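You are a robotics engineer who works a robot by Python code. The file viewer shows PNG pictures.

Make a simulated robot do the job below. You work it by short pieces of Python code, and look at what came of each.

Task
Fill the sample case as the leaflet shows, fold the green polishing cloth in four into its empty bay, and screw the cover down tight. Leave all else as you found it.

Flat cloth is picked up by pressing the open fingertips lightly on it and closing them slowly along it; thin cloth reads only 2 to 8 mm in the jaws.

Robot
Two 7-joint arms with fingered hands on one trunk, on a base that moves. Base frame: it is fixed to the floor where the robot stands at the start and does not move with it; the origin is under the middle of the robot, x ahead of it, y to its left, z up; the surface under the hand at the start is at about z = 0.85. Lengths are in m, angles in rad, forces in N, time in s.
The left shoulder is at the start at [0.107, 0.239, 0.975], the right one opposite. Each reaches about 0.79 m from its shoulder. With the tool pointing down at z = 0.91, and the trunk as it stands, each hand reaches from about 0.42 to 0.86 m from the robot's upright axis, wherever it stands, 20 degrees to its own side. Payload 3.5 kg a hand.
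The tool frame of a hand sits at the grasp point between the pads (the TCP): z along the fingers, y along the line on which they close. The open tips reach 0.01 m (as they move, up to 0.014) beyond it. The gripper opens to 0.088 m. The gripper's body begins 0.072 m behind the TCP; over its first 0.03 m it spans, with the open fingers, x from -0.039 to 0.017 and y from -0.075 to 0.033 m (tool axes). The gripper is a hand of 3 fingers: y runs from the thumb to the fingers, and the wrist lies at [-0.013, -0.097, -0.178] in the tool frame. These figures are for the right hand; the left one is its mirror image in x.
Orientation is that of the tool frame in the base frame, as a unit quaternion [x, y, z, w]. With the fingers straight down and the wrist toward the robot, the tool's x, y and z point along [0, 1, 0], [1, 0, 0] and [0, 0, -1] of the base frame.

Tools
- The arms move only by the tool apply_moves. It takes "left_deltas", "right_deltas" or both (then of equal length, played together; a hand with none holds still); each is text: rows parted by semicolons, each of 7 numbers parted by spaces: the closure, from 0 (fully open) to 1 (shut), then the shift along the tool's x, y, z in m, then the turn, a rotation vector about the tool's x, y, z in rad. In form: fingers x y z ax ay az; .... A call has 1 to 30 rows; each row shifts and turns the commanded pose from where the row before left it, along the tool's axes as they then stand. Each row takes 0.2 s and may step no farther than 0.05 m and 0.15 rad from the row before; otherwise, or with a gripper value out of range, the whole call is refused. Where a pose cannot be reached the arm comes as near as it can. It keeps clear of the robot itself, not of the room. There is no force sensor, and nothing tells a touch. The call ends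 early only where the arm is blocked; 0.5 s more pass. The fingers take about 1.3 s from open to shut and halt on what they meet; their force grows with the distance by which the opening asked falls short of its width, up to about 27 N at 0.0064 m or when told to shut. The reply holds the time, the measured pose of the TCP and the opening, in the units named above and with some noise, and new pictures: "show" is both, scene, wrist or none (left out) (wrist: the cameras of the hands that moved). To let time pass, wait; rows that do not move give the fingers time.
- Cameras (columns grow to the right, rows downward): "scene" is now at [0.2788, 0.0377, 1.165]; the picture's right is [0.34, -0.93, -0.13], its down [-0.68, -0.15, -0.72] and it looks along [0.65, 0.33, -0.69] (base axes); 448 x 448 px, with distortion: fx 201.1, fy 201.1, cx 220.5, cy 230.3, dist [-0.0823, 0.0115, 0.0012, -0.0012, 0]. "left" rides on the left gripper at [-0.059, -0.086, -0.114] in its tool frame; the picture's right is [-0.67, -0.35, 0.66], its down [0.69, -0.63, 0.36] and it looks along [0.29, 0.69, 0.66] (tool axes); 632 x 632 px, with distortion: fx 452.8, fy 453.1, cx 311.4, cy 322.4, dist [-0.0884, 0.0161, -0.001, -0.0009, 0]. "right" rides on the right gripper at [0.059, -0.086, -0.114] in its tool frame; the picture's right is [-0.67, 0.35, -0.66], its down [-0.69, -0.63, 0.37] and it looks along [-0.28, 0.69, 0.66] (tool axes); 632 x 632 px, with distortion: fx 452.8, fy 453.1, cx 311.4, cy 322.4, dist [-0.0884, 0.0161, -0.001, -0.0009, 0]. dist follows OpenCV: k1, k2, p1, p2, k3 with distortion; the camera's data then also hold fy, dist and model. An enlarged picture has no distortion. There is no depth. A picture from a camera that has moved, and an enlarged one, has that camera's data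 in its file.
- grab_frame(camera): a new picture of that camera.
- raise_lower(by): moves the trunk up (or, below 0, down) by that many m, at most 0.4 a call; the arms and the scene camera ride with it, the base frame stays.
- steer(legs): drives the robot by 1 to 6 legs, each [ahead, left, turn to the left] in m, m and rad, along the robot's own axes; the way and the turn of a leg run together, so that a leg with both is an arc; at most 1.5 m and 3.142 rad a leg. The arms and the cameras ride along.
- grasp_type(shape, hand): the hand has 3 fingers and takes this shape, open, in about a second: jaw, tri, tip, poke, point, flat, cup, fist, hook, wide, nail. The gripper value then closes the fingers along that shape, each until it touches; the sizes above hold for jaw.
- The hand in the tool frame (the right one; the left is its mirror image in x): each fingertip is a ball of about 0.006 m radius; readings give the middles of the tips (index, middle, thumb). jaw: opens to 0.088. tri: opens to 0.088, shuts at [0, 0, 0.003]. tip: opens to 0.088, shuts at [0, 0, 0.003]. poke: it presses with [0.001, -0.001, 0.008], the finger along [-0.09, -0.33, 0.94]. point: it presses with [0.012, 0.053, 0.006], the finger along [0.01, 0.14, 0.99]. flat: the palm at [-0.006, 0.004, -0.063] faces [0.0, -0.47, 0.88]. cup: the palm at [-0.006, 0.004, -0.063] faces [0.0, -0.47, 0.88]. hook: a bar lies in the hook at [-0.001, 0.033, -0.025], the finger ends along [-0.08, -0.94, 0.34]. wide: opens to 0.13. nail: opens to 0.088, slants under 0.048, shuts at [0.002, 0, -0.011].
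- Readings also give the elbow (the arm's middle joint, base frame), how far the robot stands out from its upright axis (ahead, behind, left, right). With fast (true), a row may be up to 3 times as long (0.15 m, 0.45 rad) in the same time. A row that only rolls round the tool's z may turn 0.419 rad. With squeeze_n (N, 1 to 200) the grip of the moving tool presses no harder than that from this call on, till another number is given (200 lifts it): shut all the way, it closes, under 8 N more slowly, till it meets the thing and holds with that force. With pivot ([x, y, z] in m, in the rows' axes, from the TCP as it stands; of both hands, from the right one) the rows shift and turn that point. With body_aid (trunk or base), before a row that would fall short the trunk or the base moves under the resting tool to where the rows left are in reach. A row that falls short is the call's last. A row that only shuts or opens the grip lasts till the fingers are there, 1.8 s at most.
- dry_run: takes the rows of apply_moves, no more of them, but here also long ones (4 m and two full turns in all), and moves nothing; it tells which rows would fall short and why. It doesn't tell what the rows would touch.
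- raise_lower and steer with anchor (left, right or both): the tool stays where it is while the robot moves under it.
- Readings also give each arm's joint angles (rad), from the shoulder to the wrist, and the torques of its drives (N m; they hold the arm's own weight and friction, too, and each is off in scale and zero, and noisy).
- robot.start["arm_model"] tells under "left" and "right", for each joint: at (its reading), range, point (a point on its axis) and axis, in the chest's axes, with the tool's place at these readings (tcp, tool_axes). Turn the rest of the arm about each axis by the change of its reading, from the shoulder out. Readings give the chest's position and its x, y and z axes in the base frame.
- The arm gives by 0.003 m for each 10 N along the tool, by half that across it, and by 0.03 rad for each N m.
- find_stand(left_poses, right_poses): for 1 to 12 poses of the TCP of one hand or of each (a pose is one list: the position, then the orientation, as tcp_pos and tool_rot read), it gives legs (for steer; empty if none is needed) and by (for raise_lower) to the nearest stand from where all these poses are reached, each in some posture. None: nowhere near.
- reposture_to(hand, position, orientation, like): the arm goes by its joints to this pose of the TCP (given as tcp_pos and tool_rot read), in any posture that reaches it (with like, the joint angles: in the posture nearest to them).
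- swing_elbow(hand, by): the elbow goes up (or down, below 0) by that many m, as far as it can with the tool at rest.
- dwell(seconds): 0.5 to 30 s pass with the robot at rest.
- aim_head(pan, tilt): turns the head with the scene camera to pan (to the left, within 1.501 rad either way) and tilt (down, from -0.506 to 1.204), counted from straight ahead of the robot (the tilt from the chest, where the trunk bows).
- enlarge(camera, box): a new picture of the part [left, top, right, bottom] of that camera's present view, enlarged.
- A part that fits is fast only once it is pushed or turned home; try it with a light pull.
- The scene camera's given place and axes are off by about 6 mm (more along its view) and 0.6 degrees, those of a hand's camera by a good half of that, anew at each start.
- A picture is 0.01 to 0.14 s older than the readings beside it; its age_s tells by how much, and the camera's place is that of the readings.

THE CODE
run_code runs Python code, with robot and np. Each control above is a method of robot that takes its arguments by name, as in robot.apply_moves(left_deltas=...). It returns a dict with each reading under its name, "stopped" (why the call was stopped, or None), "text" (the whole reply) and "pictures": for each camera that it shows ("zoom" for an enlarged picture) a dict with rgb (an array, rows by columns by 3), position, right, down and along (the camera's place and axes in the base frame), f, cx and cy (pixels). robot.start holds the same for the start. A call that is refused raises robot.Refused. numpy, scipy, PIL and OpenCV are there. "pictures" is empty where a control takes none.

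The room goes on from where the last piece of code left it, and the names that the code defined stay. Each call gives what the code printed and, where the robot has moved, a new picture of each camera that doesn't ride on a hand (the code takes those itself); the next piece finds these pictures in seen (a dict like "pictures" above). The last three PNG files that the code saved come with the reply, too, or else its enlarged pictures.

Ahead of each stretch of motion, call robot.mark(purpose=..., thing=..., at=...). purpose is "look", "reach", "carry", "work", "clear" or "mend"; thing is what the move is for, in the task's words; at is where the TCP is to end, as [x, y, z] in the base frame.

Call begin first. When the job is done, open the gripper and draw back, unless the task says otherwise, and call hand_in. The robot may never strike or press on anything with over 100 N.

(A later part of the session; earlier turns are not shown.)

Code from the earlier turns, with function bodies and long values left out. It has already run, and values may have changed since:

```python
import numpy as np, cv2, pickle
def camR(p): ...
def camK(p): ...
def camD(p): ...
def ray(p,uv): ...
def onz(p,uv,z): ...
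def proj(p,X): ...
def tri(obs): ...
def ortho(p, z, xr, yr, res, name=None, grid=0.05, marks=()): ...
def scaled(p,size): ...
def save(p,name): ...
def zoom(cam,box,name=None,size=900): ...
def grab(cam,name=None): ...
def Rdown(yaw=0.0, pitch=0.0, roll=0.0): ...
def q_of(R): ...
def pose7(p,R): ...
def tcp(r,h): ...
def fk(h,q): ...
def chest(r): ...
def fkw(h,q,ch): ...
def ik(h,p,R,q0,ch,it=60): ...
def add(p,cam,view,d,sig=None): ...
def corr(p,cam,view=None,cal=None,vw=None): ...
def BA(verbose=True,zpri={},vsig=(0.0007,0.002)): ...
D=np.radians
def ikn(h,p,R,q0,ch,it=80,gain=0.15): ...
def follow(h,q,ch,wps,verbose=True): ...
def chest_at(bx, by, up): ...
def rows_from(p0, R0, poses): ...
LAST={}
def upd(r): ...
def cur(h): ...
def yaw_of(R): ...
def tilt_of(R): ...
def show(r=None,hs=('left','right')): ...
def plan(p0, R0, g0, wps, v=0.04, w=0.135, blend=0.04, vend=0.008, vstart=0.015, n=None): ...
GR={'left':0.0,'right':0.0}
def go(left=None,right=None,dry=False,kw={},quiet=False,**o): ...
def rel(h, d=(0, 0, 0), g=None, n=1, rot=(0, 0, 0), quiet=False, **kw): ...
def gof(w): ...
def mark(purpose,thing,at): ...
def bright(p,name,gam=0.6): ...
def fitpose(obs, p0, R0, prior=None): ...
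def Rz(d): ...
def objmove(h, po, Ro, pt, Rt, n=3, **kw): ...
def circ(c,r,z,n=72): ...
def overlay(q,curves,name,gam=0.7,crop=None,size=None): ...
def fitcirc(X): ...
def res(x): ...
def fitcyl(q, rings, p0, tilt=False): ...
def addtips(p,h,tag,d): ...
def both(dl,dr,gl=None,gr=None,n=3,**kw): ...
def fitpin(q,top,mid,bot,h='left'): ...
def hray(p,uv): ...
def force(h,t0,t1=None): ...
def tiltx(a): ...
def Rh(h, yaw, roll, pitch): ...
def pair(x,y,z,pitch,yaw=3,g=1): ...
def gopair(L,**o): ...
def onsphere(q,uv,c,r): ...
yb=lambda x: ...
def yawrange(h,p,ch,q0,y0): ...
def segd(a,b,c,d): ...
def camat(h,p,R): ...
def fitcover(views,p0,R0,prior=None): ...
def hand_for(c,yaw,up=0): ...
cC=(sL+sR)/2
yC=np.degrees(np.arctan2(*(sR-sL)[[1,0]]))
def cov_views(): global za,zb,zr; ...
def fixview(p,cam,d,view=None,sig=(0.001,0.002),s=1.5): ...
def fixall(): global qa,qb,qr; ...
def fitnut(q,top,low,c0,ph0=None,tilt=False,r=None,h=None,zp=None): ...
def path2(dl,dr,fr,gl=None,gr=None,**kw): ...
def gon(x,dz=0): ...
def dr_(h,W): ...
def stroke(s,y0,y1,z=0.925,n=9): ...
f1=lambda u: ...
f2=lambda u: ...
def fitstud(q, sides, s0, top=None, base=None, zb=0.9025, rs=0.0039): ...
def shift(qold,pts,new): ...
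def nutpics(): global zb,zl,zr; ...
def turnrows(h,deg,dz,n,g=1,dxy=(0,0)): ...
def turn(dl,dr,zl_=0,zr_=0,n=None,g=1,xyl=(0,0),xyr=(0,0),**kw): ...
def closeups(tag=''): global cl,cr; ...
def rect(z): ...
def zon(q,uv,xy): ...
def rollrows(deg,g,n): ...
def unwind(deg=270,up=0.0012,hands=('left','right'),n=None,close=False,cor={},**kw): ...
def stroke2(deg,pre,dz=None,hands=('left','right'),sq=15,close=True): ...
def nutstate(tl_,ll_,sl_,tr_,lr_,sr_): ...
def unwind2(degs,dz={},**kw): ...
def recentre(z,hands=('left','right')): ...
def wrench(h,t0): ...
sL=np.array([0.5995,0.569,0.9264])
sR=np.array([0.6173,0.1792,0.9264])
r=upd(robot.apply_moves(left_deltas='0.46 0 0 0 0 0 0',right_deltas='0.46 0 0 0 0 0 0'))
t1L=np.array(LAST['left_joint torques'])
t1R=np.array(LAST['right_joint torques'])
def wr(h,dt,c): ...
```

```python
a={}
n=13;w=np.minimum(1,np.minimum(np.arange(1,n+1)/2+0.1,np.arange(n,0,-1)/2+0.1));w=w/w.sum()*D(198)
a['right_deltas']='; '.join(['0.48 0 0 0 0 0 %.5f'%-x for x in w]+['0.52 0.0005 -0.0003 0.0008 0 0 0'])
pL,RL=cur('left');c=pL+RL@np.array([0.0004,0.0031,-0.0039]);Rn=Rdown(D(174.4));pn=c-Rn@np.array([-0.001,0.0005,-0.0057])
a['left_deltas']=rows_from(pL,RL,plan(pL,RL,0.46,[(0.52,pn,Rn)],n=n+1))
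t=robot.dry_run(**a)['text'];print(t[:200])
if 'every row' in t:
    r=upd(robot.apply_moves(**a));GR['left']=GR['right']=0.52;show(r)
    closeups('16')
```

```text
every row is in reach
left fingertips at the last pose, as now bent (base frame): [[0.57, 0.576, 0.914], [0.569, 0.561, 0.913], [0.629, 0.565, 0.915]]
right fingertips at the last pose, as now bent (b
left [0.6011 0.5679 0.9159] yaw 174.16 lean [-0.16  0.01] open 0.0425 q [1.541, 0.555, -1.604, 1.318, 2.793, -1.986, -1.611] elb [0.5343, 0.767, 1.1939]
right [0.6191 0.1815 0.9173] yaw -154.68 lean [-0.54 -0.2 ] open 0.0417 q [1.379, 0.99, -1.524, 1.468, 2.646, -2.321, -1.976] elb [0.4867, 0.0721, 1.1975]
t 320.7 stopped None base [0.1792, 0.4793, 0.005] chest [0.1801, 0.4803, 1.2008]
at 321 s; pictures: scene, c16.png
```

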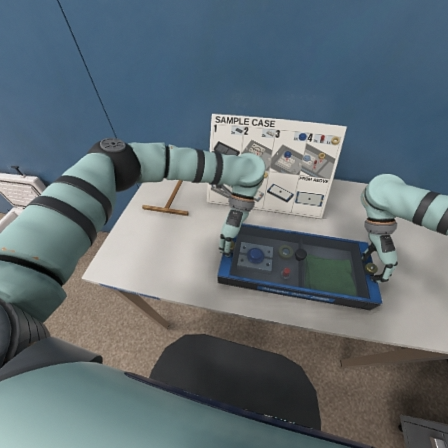

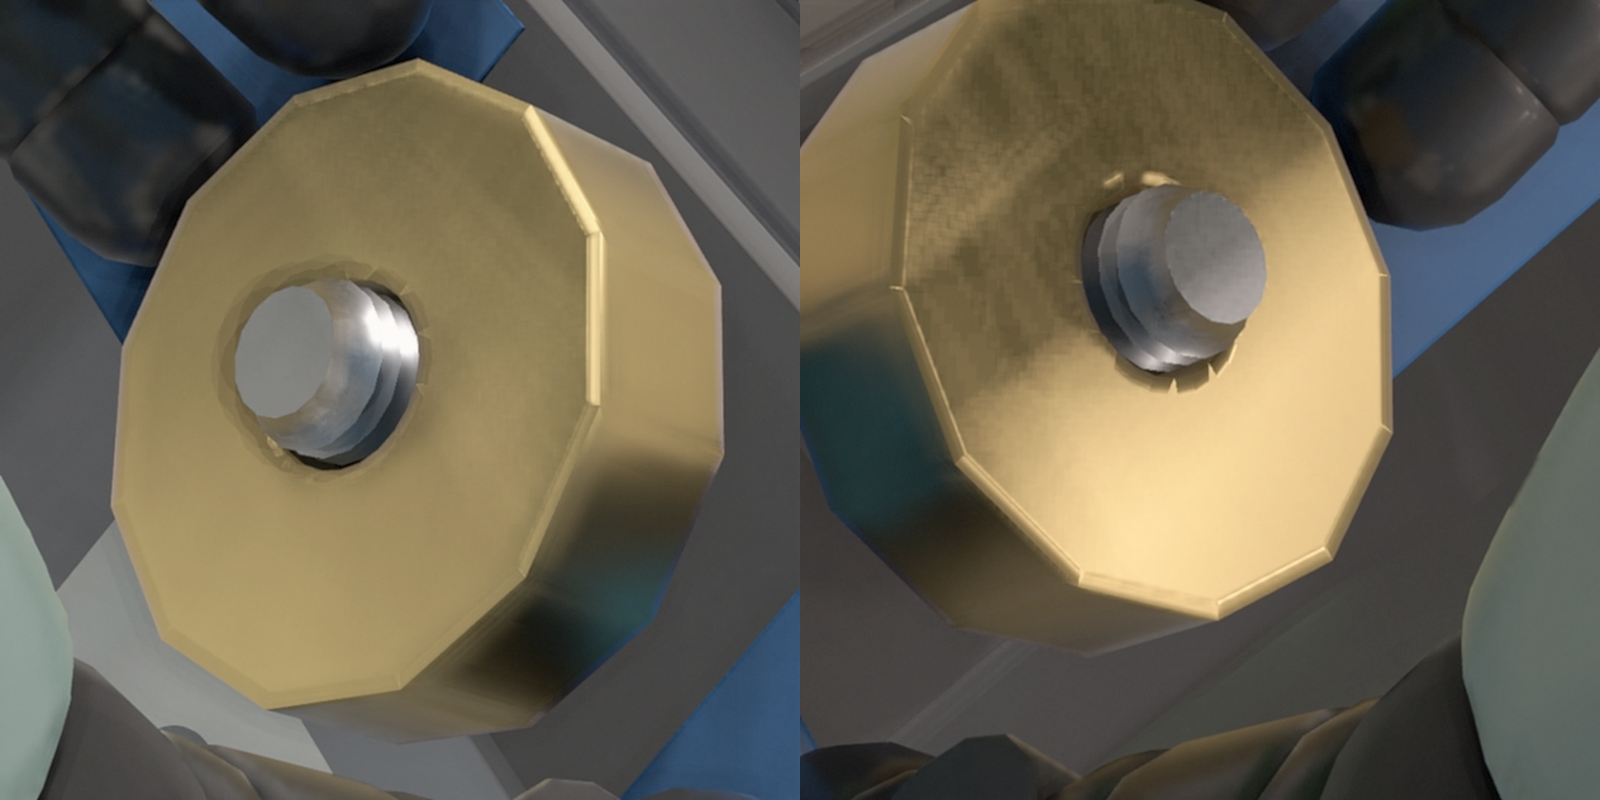

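```python
ns=nutstate([(417,58),(533,103),(603,232),(602,405),(527,577),(398,690),(269,709),(160,637),(111,507),(122,347),(186,201),(294,96)],[(651,163),(721,287),(724,456),(652,620),(530,727)],(284,350),
 [(1228,12),(1330,124),(1390,276),(1393,432),(1333,559),(1218,620),(1079,586),(958,462),(890,287),(901,116)],[(862,62),(828,505),(953,626),(1087,655)],(1215,257))
```

```text
nut [0.5983 0.5687 0.9232] phase 9.0 r 0.0149 h 0.0089 axis lean [0. 0.] rms 1.4
left in tool [-0.0005  0.0029 -0.0073] hand minus flat 0.2 stud over nut 4.07 mm
nut [0.619  0.1799 0.9229] phase 7.2 r 0.0148 h 0.0090 axis lean [0. 0.] rms 1.3
right in tool [ 0.0014  0.0008 -0.0056] hand minus flat 3.1 stud over nut 3.93 mm
at 321 s; pictures: none, as the robot has not moved
```

```python
t1L=np.array(LAST['left_joint torques']);t1R=np.array(LAST['right_joint torques'])
pre={'left':(0.0007,0.0020,-0.0004),'right':(0.0030,0.0015,0.0002)}
tail='; 0.70 0 0 0 0 0 0; 0.785 0 0 0 0 0 0.03; 0.785 0 0 0 0 0 0.07; 0.785 0 0 0 0 0 0.07; 0.785 0 0 0 0 0 0.05'
r=upd(robot.apply_moves(**{h+'_deltas':'0.58 %.5f %.5f %.5f 0 0 0'%pre[h]+tail for h in pre},squeeze_n=200));GR['left']=GR['right']=0.785;show(r)
print(LAST['left_joint torques'],LAST['right_joint torques'],LAST['left_fingertips'],LAST['right_fingertips'])
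wr('left',np.array(LAST['left_joint torques'])-t1L,np.array([-0.002,0,0.002]));wr('right',np.array(LAST['right_joint torques'])-t1R,np.array([-0.001,0,0.002]))
closeups('17')
```

```text
left [0.5987 0.5673 0.9182] yaw 162.18 lean [-0.23  0.12] open 0.0214 q [1.557, 0.513, -1.609, 1.321, 2.786, -2.094, -1.686] elb [0.5372, 0.7558, 1.1965]
right [0.6197 0.1756 0.9156] yaw -166.93 lean [-0.3 -0.2] open 0.0234 q [1.375, 1.012, -1.529, 1.415, 2.702, -2.251, -1.895] elb [0.4805, 0.0657, 1.1977]
t 323.0 stopped None base [0.1792, 0.4793, 0.005] chest [0.1817, 0.4794, 1.1994]
[12.98, 2.46, 4.67, 0.37, 0.61, 0.38, -0.15] [12.8, 4.17, 5.01, 0.46, 0.83, 0.35, 0.16] [[-0.0053, 0.0178, 0.0041], [0.009, 0.0173, 0.0034], [-0.0027, -0.017, 0.0015]] [[0.0059, 0.0176, 0.0028], [-0.0087, 0.0178, 0.0013], [-0.0034, -0.0175, 0.0022]]
left [2.27 1.82 1.89 0.11] res [-0.1   0.05 -0.04 -0.24  0.02 -0.01 -0.01] sd [0.41 0.37 0.65 0.04]
right [ 3.52 -2.15  0.11  0.14] res [ 0.02 -0.3  -0.13 -0.35  0.03 -0.02 -0.  ] sd [0.49 0.28 0.68 0.04]
at 323 s; pictures: scene, c17.png
```

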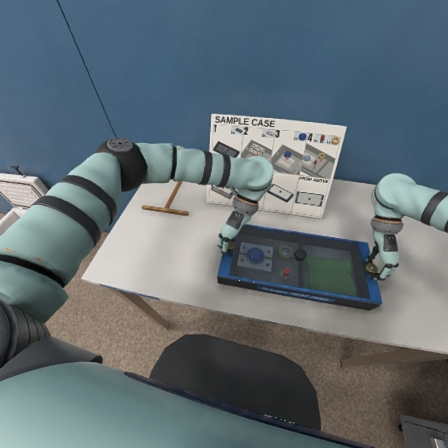

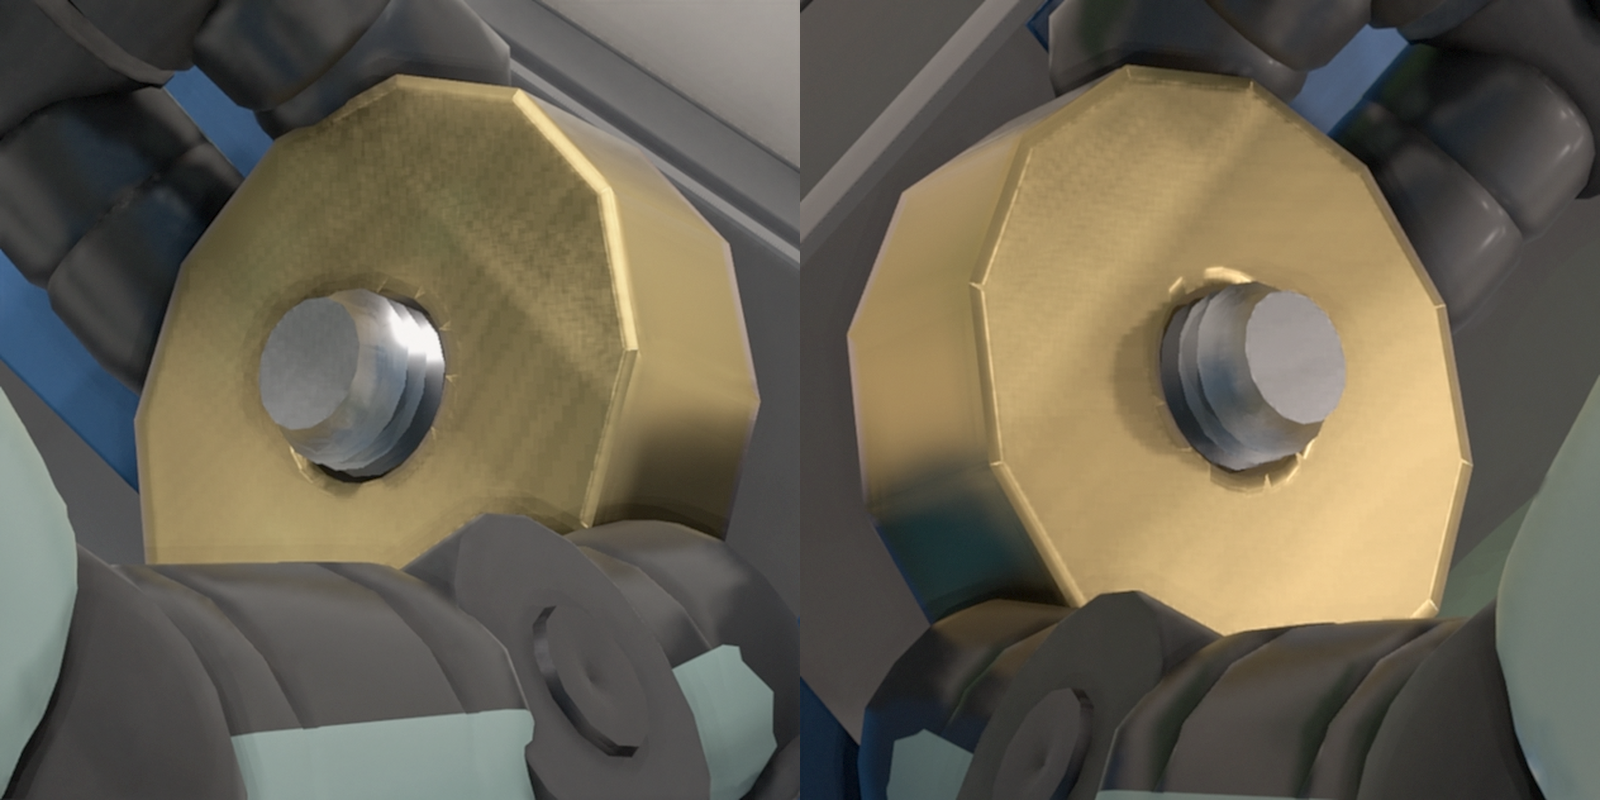

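```python
ns=nutstate([(396,74),(520,88),(611,186),(637,349),(594,526),(135,418),(180,268)],[(638,145),(729,243),(760,402)],(308,363),
 [(1127,64),(1253,80),(1366,168),(1446,306),(1472,463),(1439,607),(1024,147),(971,284),(990,462)],[(902,192),(847,335),(865,505)],(1296,357))
if abs(np.degrees(ns['left'][3])-9.1)<2 and abs(np.degrees(ns['right'][3])-7.2)<2:
    tail='0.83 0 0 0 0 0 0.05; 0.83 0 0 0 0 0 0.06; 0.83 0 0 0 0 0 0.05'
    r=upd(robot.apply_moves(left_deltas=tail,right_deltas=tail));GR['left']=GR['right']=0.83;show(r)
    print(LAST['left_joint torques'],LAST['right_joint torques'],LAST['left_fingertips'],LAST['right_fingertips'])
    wr('left',np.array(LAST['left_joint torques'])-t1L,np.array([-0.002,0,0.002]));wr('right',np.array(LAST['right_joint torques'])-t1R,np.array([-0.001,0,0.002]))
    closeups('18')
```

```text
nut [0.5983 0.5678 0.9231] phase 8.6 r 0.0149 h 0.0090 axis lean [0. 0.] rms 1.6
left in tool [-0.0003  0.0006 -0.0049] hand minus flat -11.5 stud over nut 4.22 mm
nut [0.6194 0.1797 0.9243] phase 6.4 r 0.0148 h 0.0091 axis lean [ 0. -0.] rms 2.4
right in tool [-0.0041 -0.0005 -0.0087] hand minus flat -8.4 stud over nut 4.14 mm
left [0.6009 0.5708 0.9182] yaw 152.93 lean [-0.18  0.29] open 0.0189 q [1.566, 0.487, -1.613, 1.326, 2.768, -2.171, -1.749] elb [0.5392, 0.7447, 1.1935]
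right [0.6193 0.1794 0.9162] yaw -176.19 lean [-0.56 -0.26] open 0.0195 q [1.37, 1.023, -1.531, 1.382, 2.749, -2.203, -1.829] elb [0.4818, 0.063, 1.1995]
t 324.1 stopped None base [0.1792, 0.4794, 0.007] chest [0.1805, 0.4813, 1.1995]
[12.72, 0.41, 5.03, 1.68, 1.73, 1.1, -0.3] [12.34, 6.79, 3.97, -0.71, -0.33, -0.53, 0.28] [[-0.0075, 0.0137, 0.0032], [0.0101, 0.0173, 0.0029], [-0.0046, -0.0155, 0.0017]] [[0.0059, 0.0176, 0.0028], [-0.0097, 0.0142, 0.0019], [-0.0016, -0.0171, 0.002]]
left [6.71 4.91 1.29 0.13] res [ 0.13  0.11 -0.43 -0.32  0.03  0.01 -0.02] sd [0.41 0.4  0.67 0.04]
right [2.03 3.3  0.71 0.09] res [-0.    0.09 -0.16 -0.25  0.02  0.   -0.01] sd [0.49 0.26 0.66 0.04]
at 324 s; pictures: scene, c18.png
```

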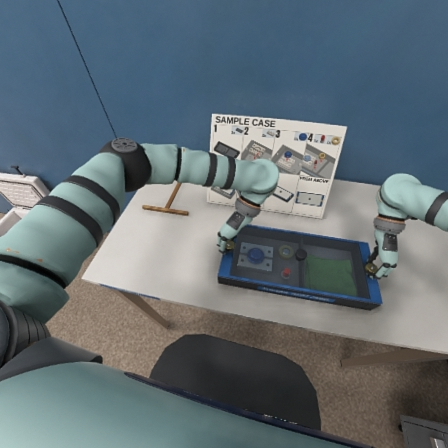

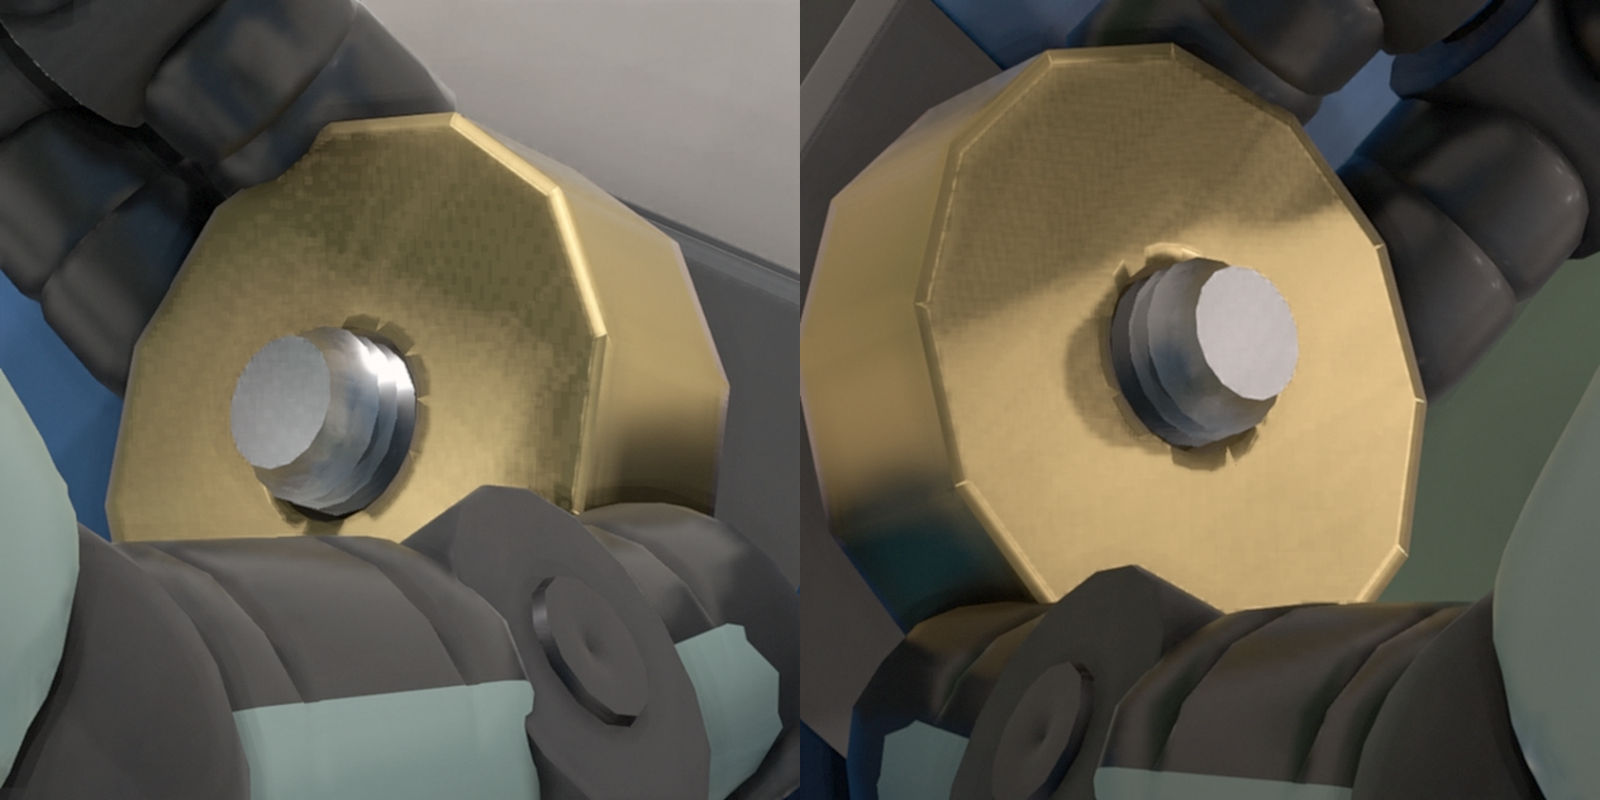

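```python
ns=nutstate([(327,124),(456,112),(560,187),(608,336),(584,513),(106,503),(133,348),(215,208)],[(680,242),(729,386)],(280,402),
 [(1047,51),(1173,44),(1293,121),(1383,245),(1426,400),(1409,553),(951,149),(917,303),(955,486)],[(926,112),(831,203),(831,530)],(1247,334))
```

```text
nut [0.5994 0.5679 0.924 ] phase 8.7 r 0.0149 h 0.0090 axis lean [0. 0.] rms 1.7
left in tool [ 0.0032  0.     -0.0058] hand minus flat 9.2 stud over nut 4.14 mm
nut [0.6192 0.18   0.9237] phase 5.3 r 0.0148 h 0.0091 axis lean [-0. -0.] rms 1.8
right in tool [-0.0006  0.0001 -0.0075] hand minus flat 13.5 stud over nut 4.11 mm
at 324 s; pictures: none, as the robot has not moved
```

```python
tl_=np.array(LAST['left_joint torques']);tr_=np.array(LAST['right_joint torques'])
mark('clear','brass nuts',(0.57,0.66,1.0))
r=upd(robot.apply_moves(left_deltas='0.45 0 0 0 0 0 0',right_deltas='0.45 0 0 0 0 0 0'));GR['left']=GR['right']=0.45;show(r)
wr('left',tl_-np.array(LAST['left_joint torques']),np.array([0.0015,0,0.002]));wr('right',tr_-np.array(LAST['right_joint torques']),np.array([0.0005,0,0.002]))
zl=zoom('left',[245,315,405,475],'zl.png');zr=zoom('right',[215,315,375,475],'zr.png');bright(zl,'zl.png',0.7);bright(zr,'zr.png',0.7)
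```

```text
left [0.5964 0.5672 0.9165] yaw 152.77 lean [-0.47  0.11] open 0.0481 q [1.564, 0.483, -1.611, 1.325, 2.768, -2.171, -1.752] elb [0.5405, 0.7441, 1.1957]
right [0.6171 0.1772 0.9167] yaw -176.68 lean [-0.64 -0.18] open 0.0487 q [1.37, 1.025, -1.532, 1.377, 2.752, -2.201, -1.826] elb [0.4783, 0.0636, 1.1992]
t 325.6 stopped None base [0.1792, 0.4793, 0.005] chest [0.1807, 0.4795, 1.1999]
left [6.66 5.16 2.17 0.09] res [ 0.01  0.47 -0.33 -0.29  0.03  0.02 -0.03] sd [0.41 0.4  0.67 0.04]
right [1.74 3.48 1.23 0.13] res [-0.19  0.05  0.23 -0.14  0.01 -0.01 -0.  ] sd [0.49 0.26 0.66 0.04]
at 326 s; pictures: scene, zl.png, zr.png
```

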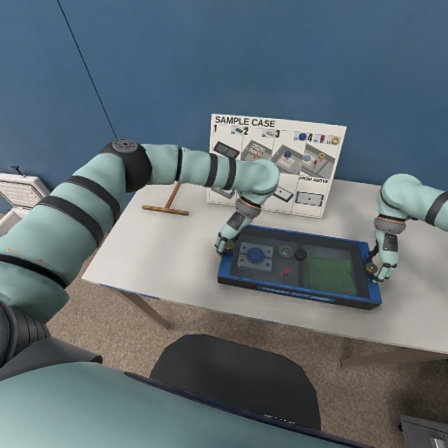

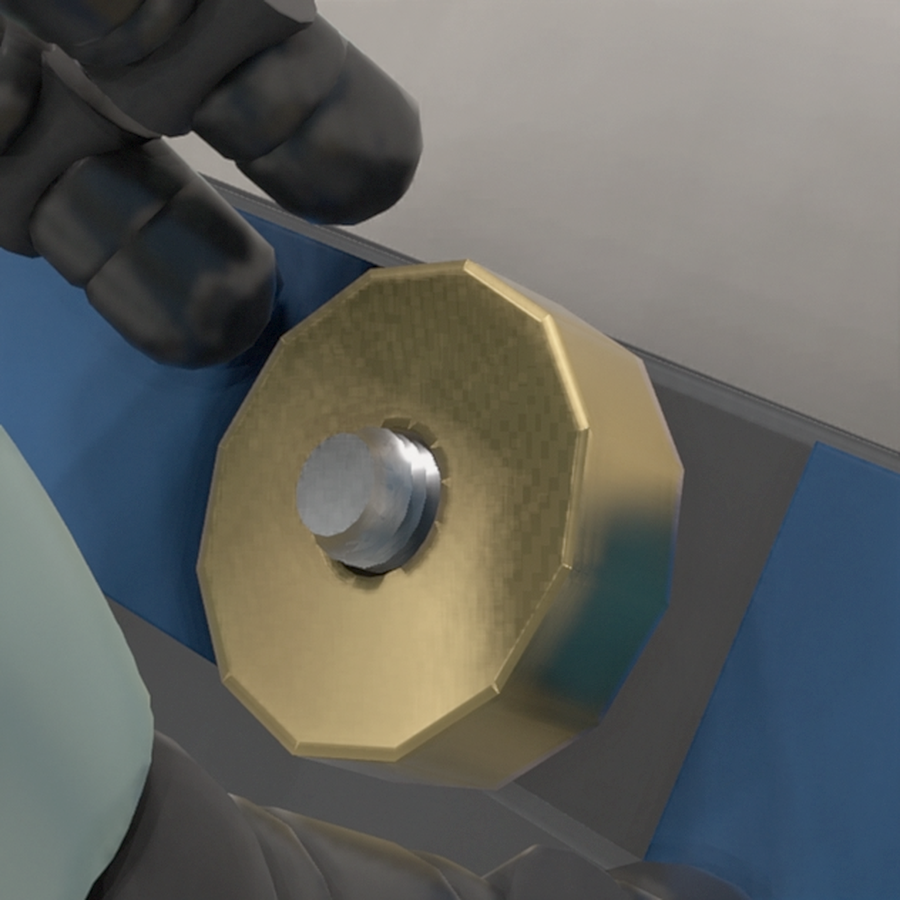

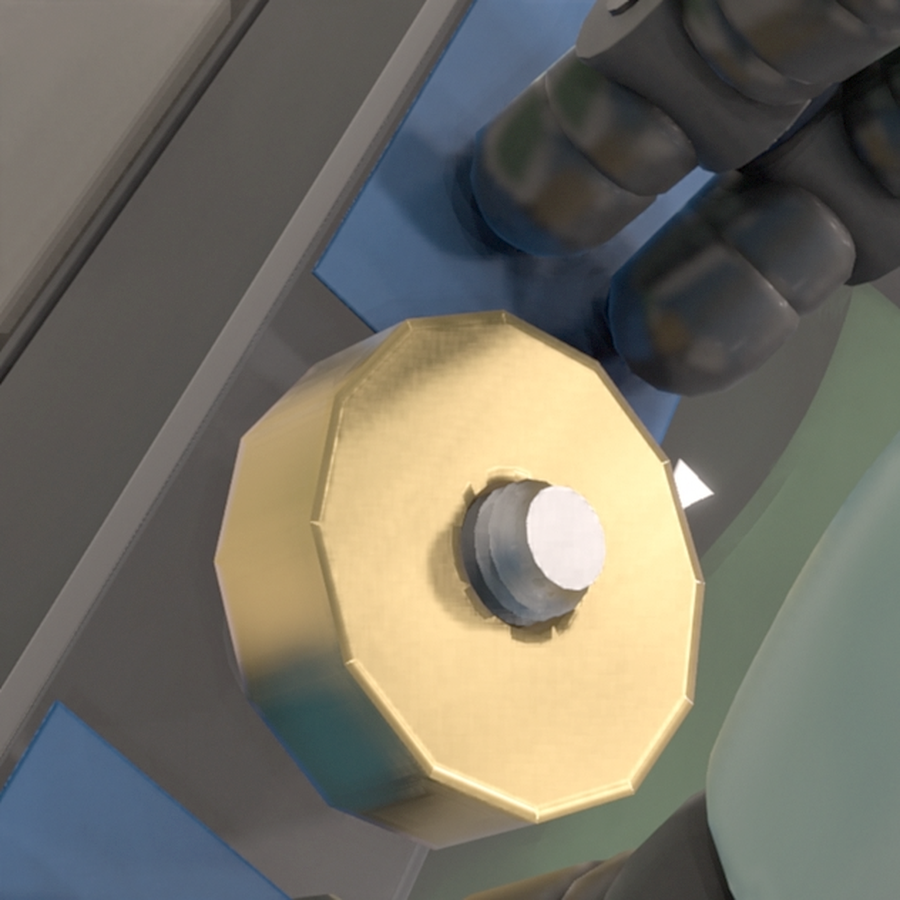

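```python
ql=corr(zl,'left');qr=corr(zr,'right')
x1,_=fitnut(ql,[(371,269),(468,260),(549,315),(590,429),(572,569),(498,693),(395,761),(294,755),(224,680),(197,570),(218,446),(282,338)],[(641,361),(684,470),(668,605),(597,725),(498,790)],np.r_[sL[:2],0.9223],r=0.01485,h=0.009)
x2,_=fitnut(qr,[(407,319),(505,310),(597,361),(669,462),(705,583),(694,703),(635,793),(538,824),(428,773),(345,662),(311,523),(335,401)],[(313,367),(242,438),(215,563),(247,697),(331,806),(436,849)],np.r_[sR[:2],0.9223],r=0.01485,h=0.009)
print('stud over nut',1000*(zon(ql,(333,484),x1)-x1[2]),1000*(zon(qr,(566,537),x2)-x2[2]))
A_,B_=onz(qr,(314,272),x2[2]-0.015),onz(qr,(56,702),x2[2]-0.015);C_=onz(qr,(474,0),x2[2]-0.015)
print('cover end direction',np.degrees(np.arctan2(*(B_-C_)[[1,0]])),np.linalg.norm(A_-B_))
```

```text
nut [0.599  0.5682 0.9232] phase 8.8 r 0.0149 h 0.0089 axis lean [ 0. -0.] rms 0.8
nut [0.6204 0.18   0.9233] phase 6.0 r 0.0149 h 0.0090 axis lean [-0. -0.] rms 1.6
stud over nut 4.2414596413892225 4.008864881766772
cover end direction 3.4137505313858014 0.03435325561389039
at 326 s; pictures: none, as the robot has not moved
```

```python
pL,RL=cur('left');pR,RR_=cur('right')
def tryp(h,W):
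    p,R=cur(h);P=plan(p,R,GR[h],W,v=0.035,w=0.14,blend=0.015)
    t=robot.dry_run(**{h+'_deltas':rows_from(p,R,P[:30])})['text'];print(h,len(P),t[:160]);return 'every row' in t
WL=WR=None
for y1,y2,lean in[(156,235,0),(156,235,10),(156,235,-10),(153,153,0),(150,135,0)]:
    W=[(0.42,pL+[0,0,0.032],Rdown(D(y1),0,D(lean*0.4))),(0.0,(0.54,0.73,0.99),Rdown(D(y2),0,D(lean)))]
    if tryp('left',W):WL=W;break
for y1,y2,lean in[(180,110,0),(180,110,10),(180,110,-10),(183,200,0),(186,220,0)]:
    W=[(0.42,pR+[0,0,0.032],Rdown(D(y1),0,D(lean*0.4))),(0.0,(0.56,0.03,0.99),Rdown(D(y2),0,D(lean)))]
    if tryp('right',W):WR=W;break
if WL and WR:
    mark('clear','brass nuts',WL[-1][1])
    go(left=WL,right=WR,v=0.035,w=0.14,blend=0.015)
    zs=zoom('scene',[200,195,395,325],'zs.png',size=1200);bright(zs,'zs.png',0.65)
    pl=grab('left','l.png');pr=grab('right','r.png')
```

```text
left 14 every row is in reach
left fingertips at the last pose, as now bent (base frame): [[0.52, 0.709, 0.987], [0.531, 0.701, 0.987], [0.559, 0.756, 0.988]]
right 12 right hand would fall short: row 4, 5, 6, 7, 8, 10, 12 (row 4: joint 5 at its end (1 is at the shoulder); short by 0.017 m and 0.14 rad; another posture of the 
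right 12 right hand would fall short: row 4, 5, 6, 7, 8, 9, 10, 12 (row 4: joint 5 at its end (1 is at the shoulder); short by 0.018 m and 0.14 rad; another posture of t
right 12 every row is in reach
right fingertips at the last pose, as now bent (base frame): [[0.547, 0.057, 0.985], [0.56, 0.061, 0.988], [0.573, 0.0, 0.987]]
left [0.5399 0.7311 0.9905] yaw -125.28 lean [ 0.33 -0.1 ] open 0.086 q [1.491, 1.445, -1.593, 1.941, 2.751, -1.41, -1.269] elb [0.3906, 0.9729, 1.2656]
right [0.5626 0.0294 0.9894] yaw 109.90 lean [9.36 3.5 ] open 0.088 q [0.433, 1.609, -0.483, 1.513, 2.864, -1.801, -1.443] elb [0.2941, -0.051, 1.2114]
t 328.9 stopped None base [0.1792, 0.4793, 0.005] chest [0.1784, 0.4806, 1.2]
at 329 s; pictures: scene, zs.png, l.png, r.png
```

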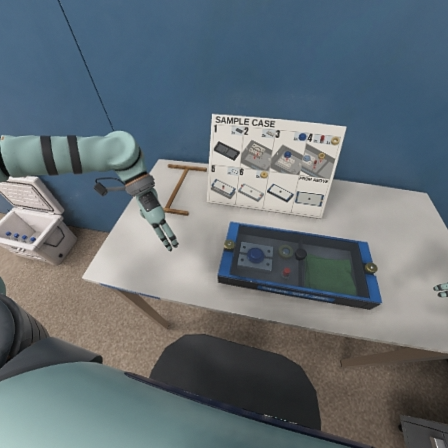

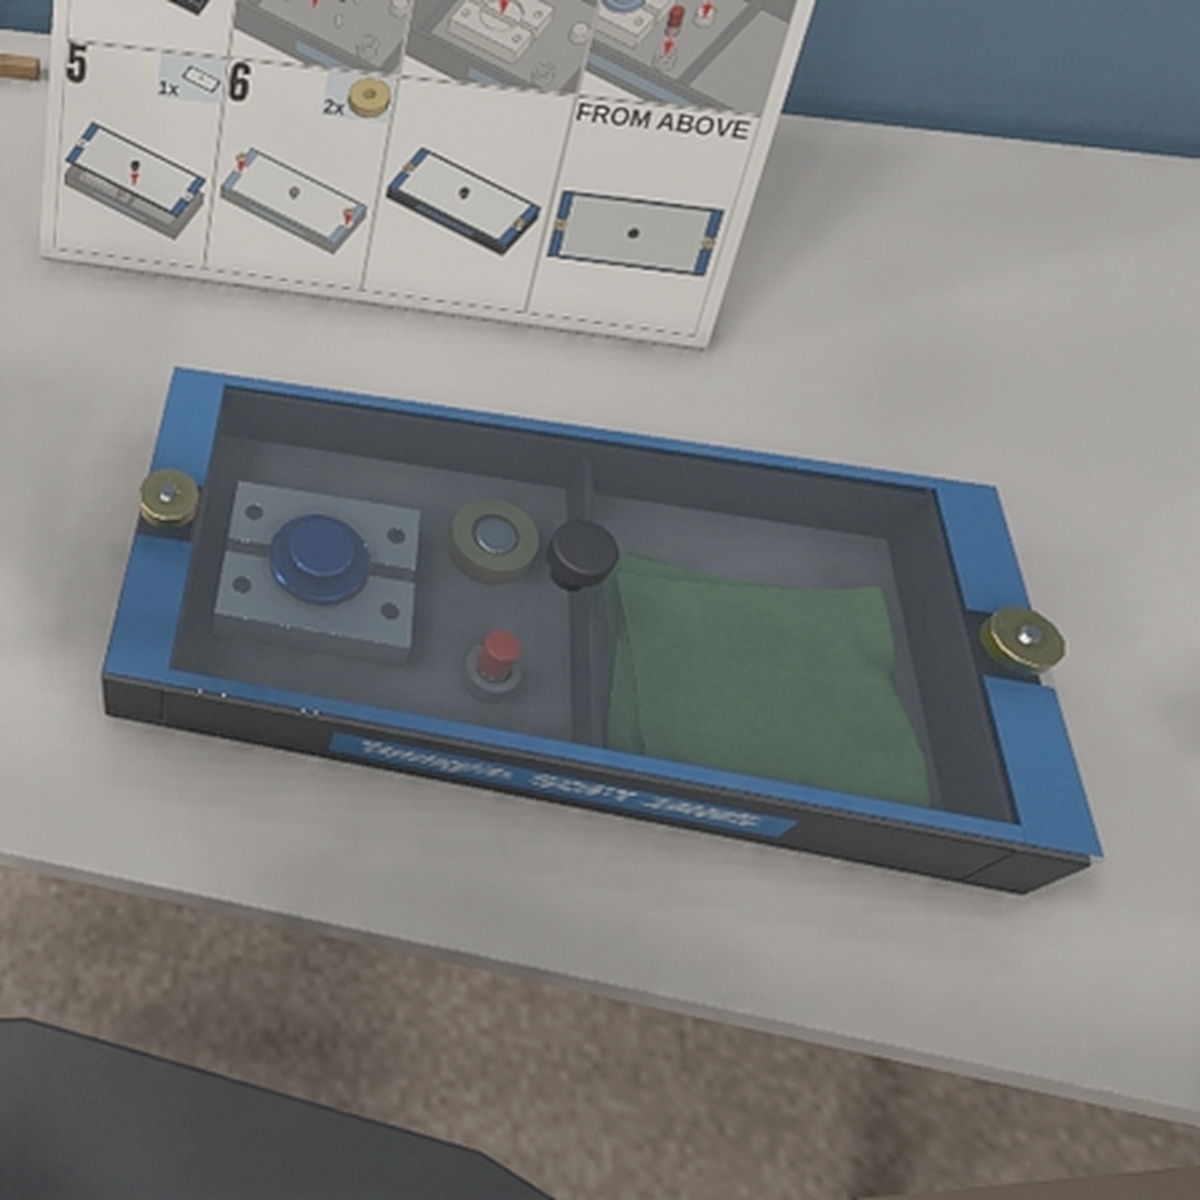

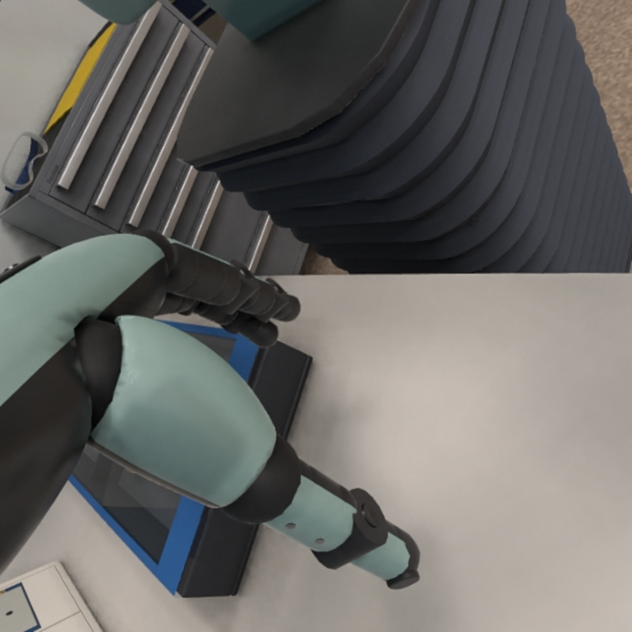

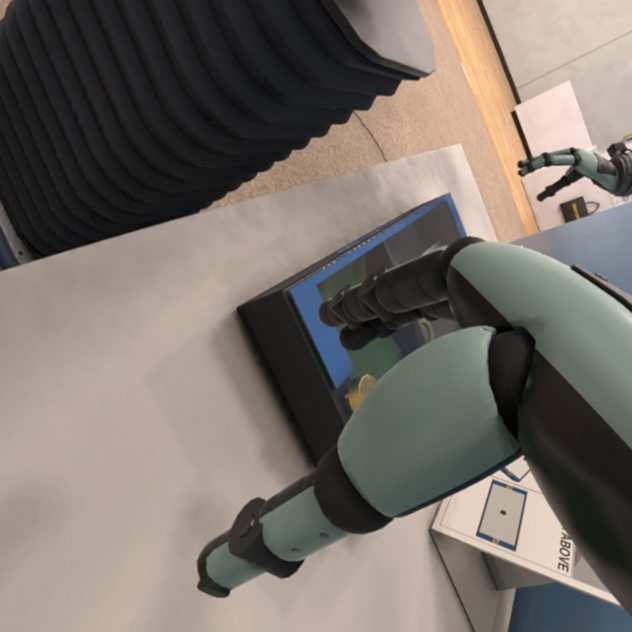

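```python
qs=corr(zs,'scene','S61')
a_,b_=onz(qs,(167,490),0.9264),onz(qs,(1028,633),0.9264);print('studs',a_,b_,'shift',np.linalg.norm((a_+b_)[:2]/2-cC[:2]),'yaw',np.degrees(np.arctan2(*(b_-a_)[[1,0]]))-yC)
zr=zoom('right',[225,255,405,435],'zr.png');bright(zr,'zr.png',0.55)
zf=zoom('scene',[205,110,350,222],'zf.png',size=1300)
zz=zoom('scene',[212,218,312,300],'zz.png',size=1000);bright(zz,'zz.png',0.6)
```

```text
studs [0.5973 0.5682 0.9264] [0.6175 0.1814 0.9264] shift 0.02557455030655885 yaw -0.023754831132862364
at 329 s; pictures: zr.png, zf.png, zz.png
```

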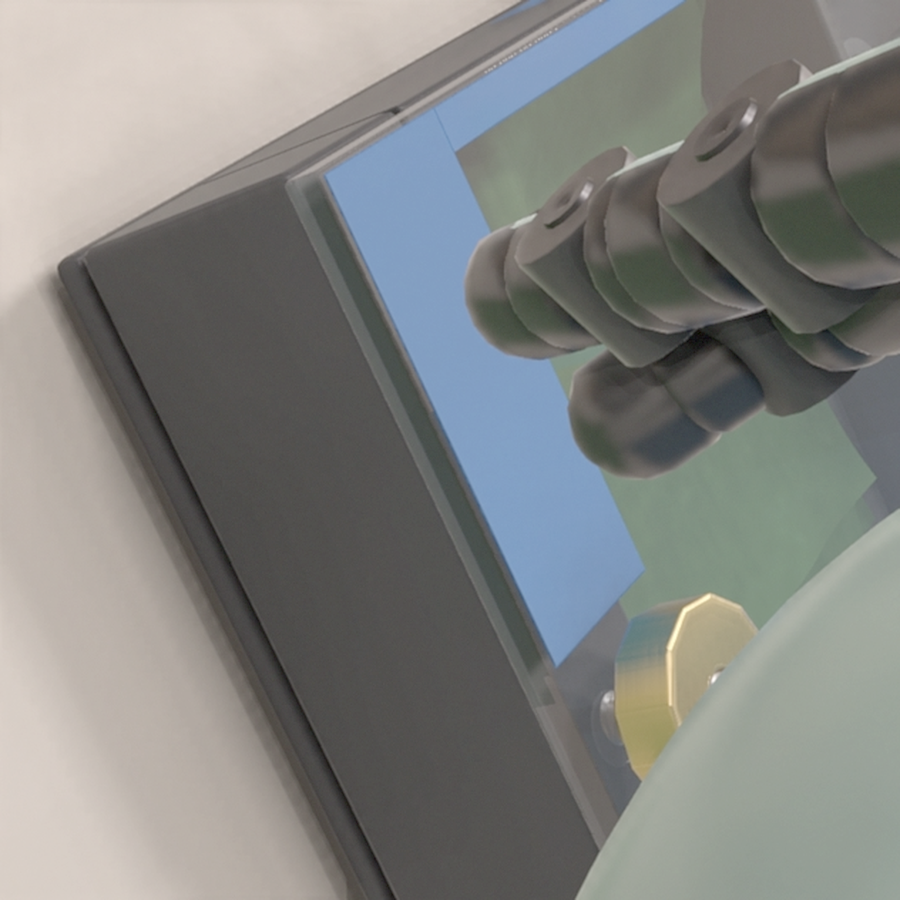

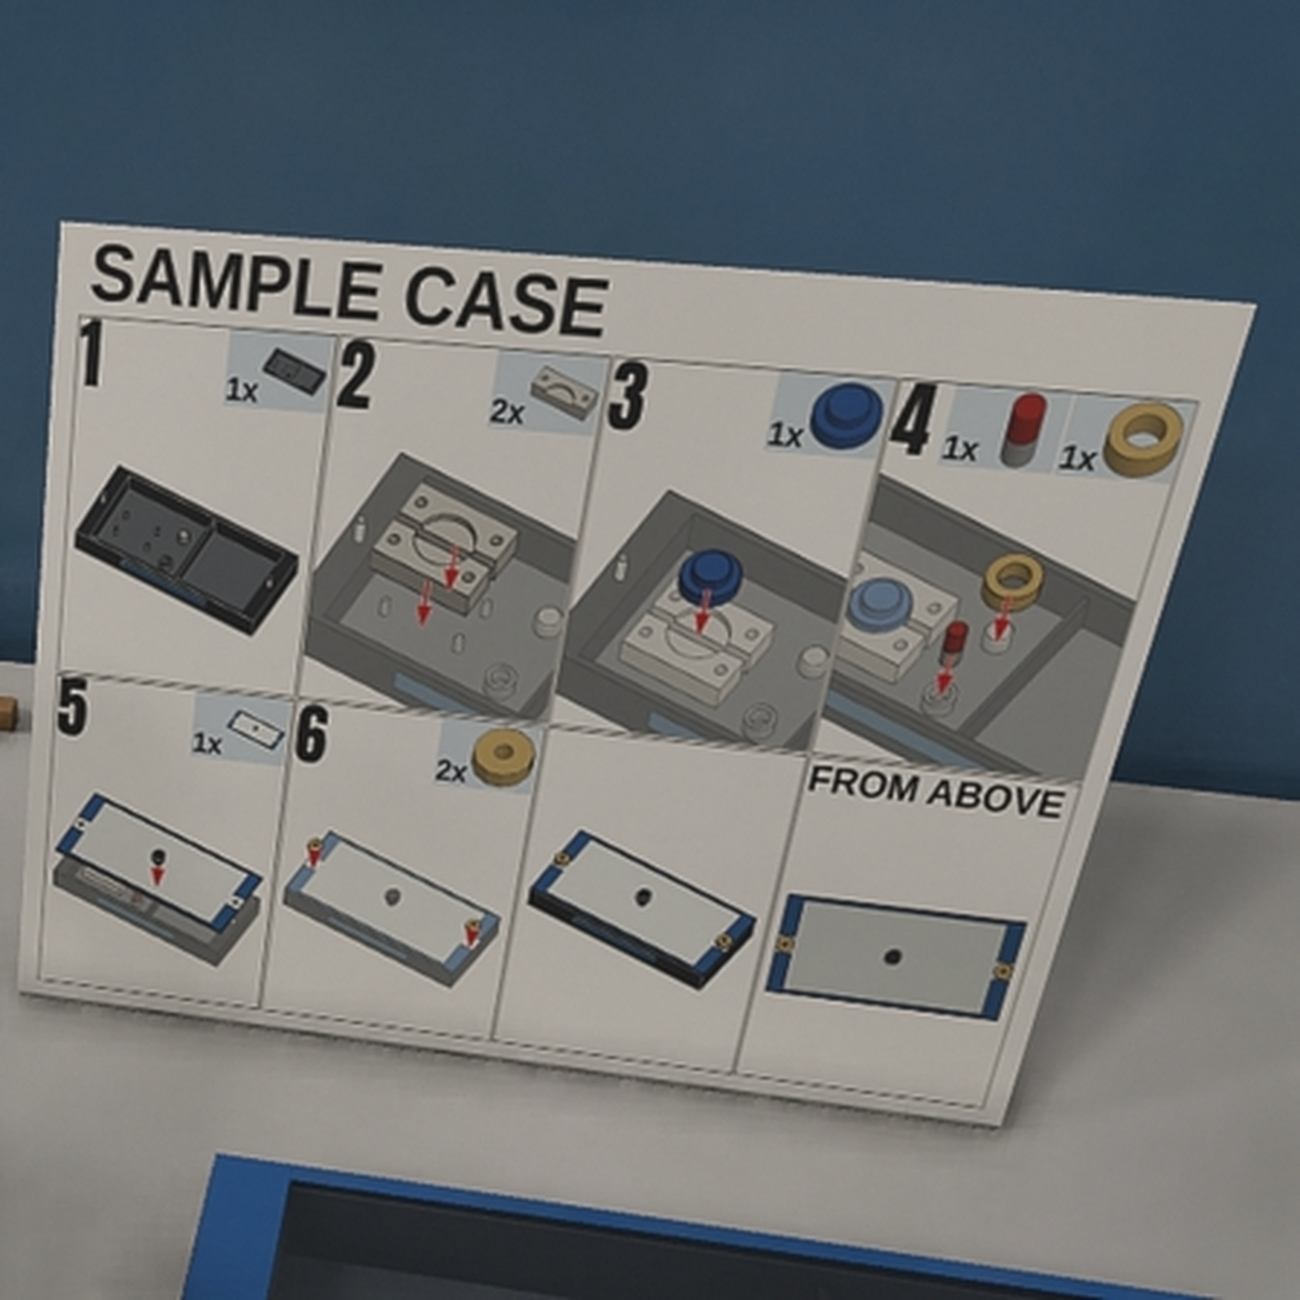

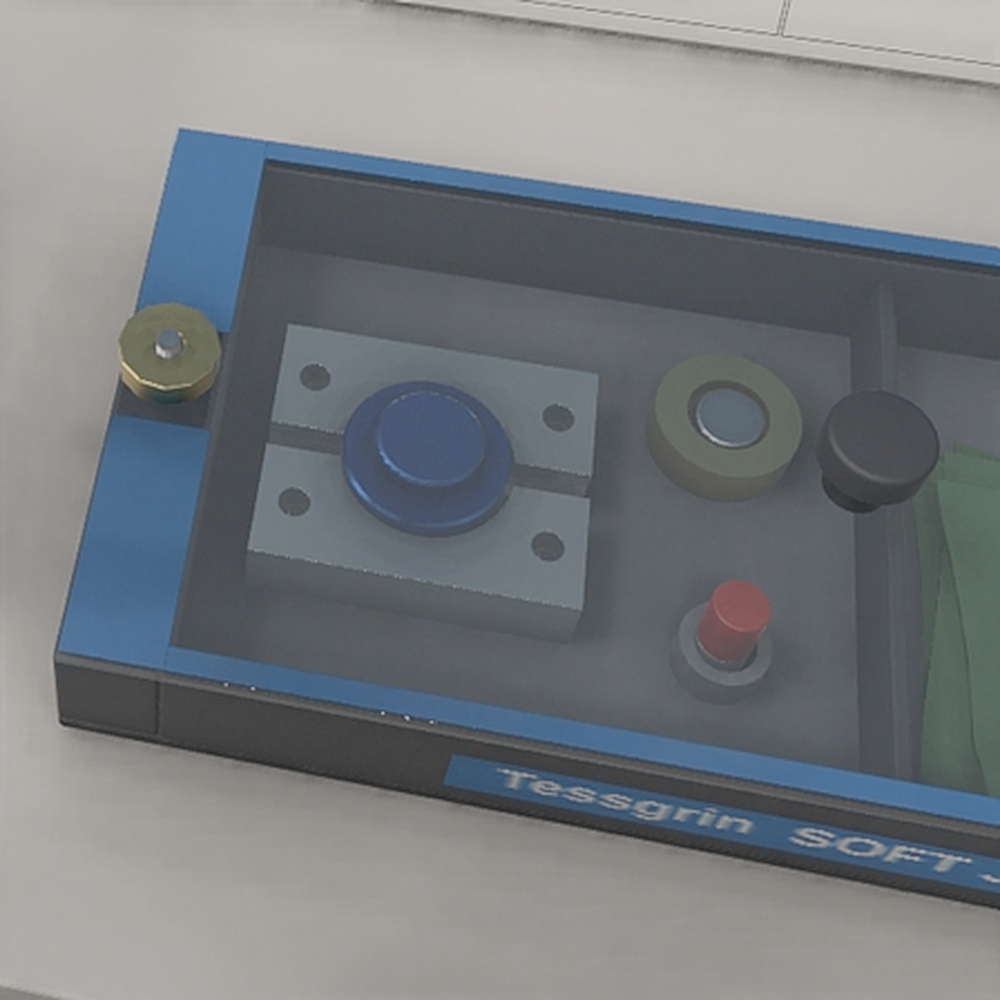

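Request:
hand_in()

```text
Handed in.
```

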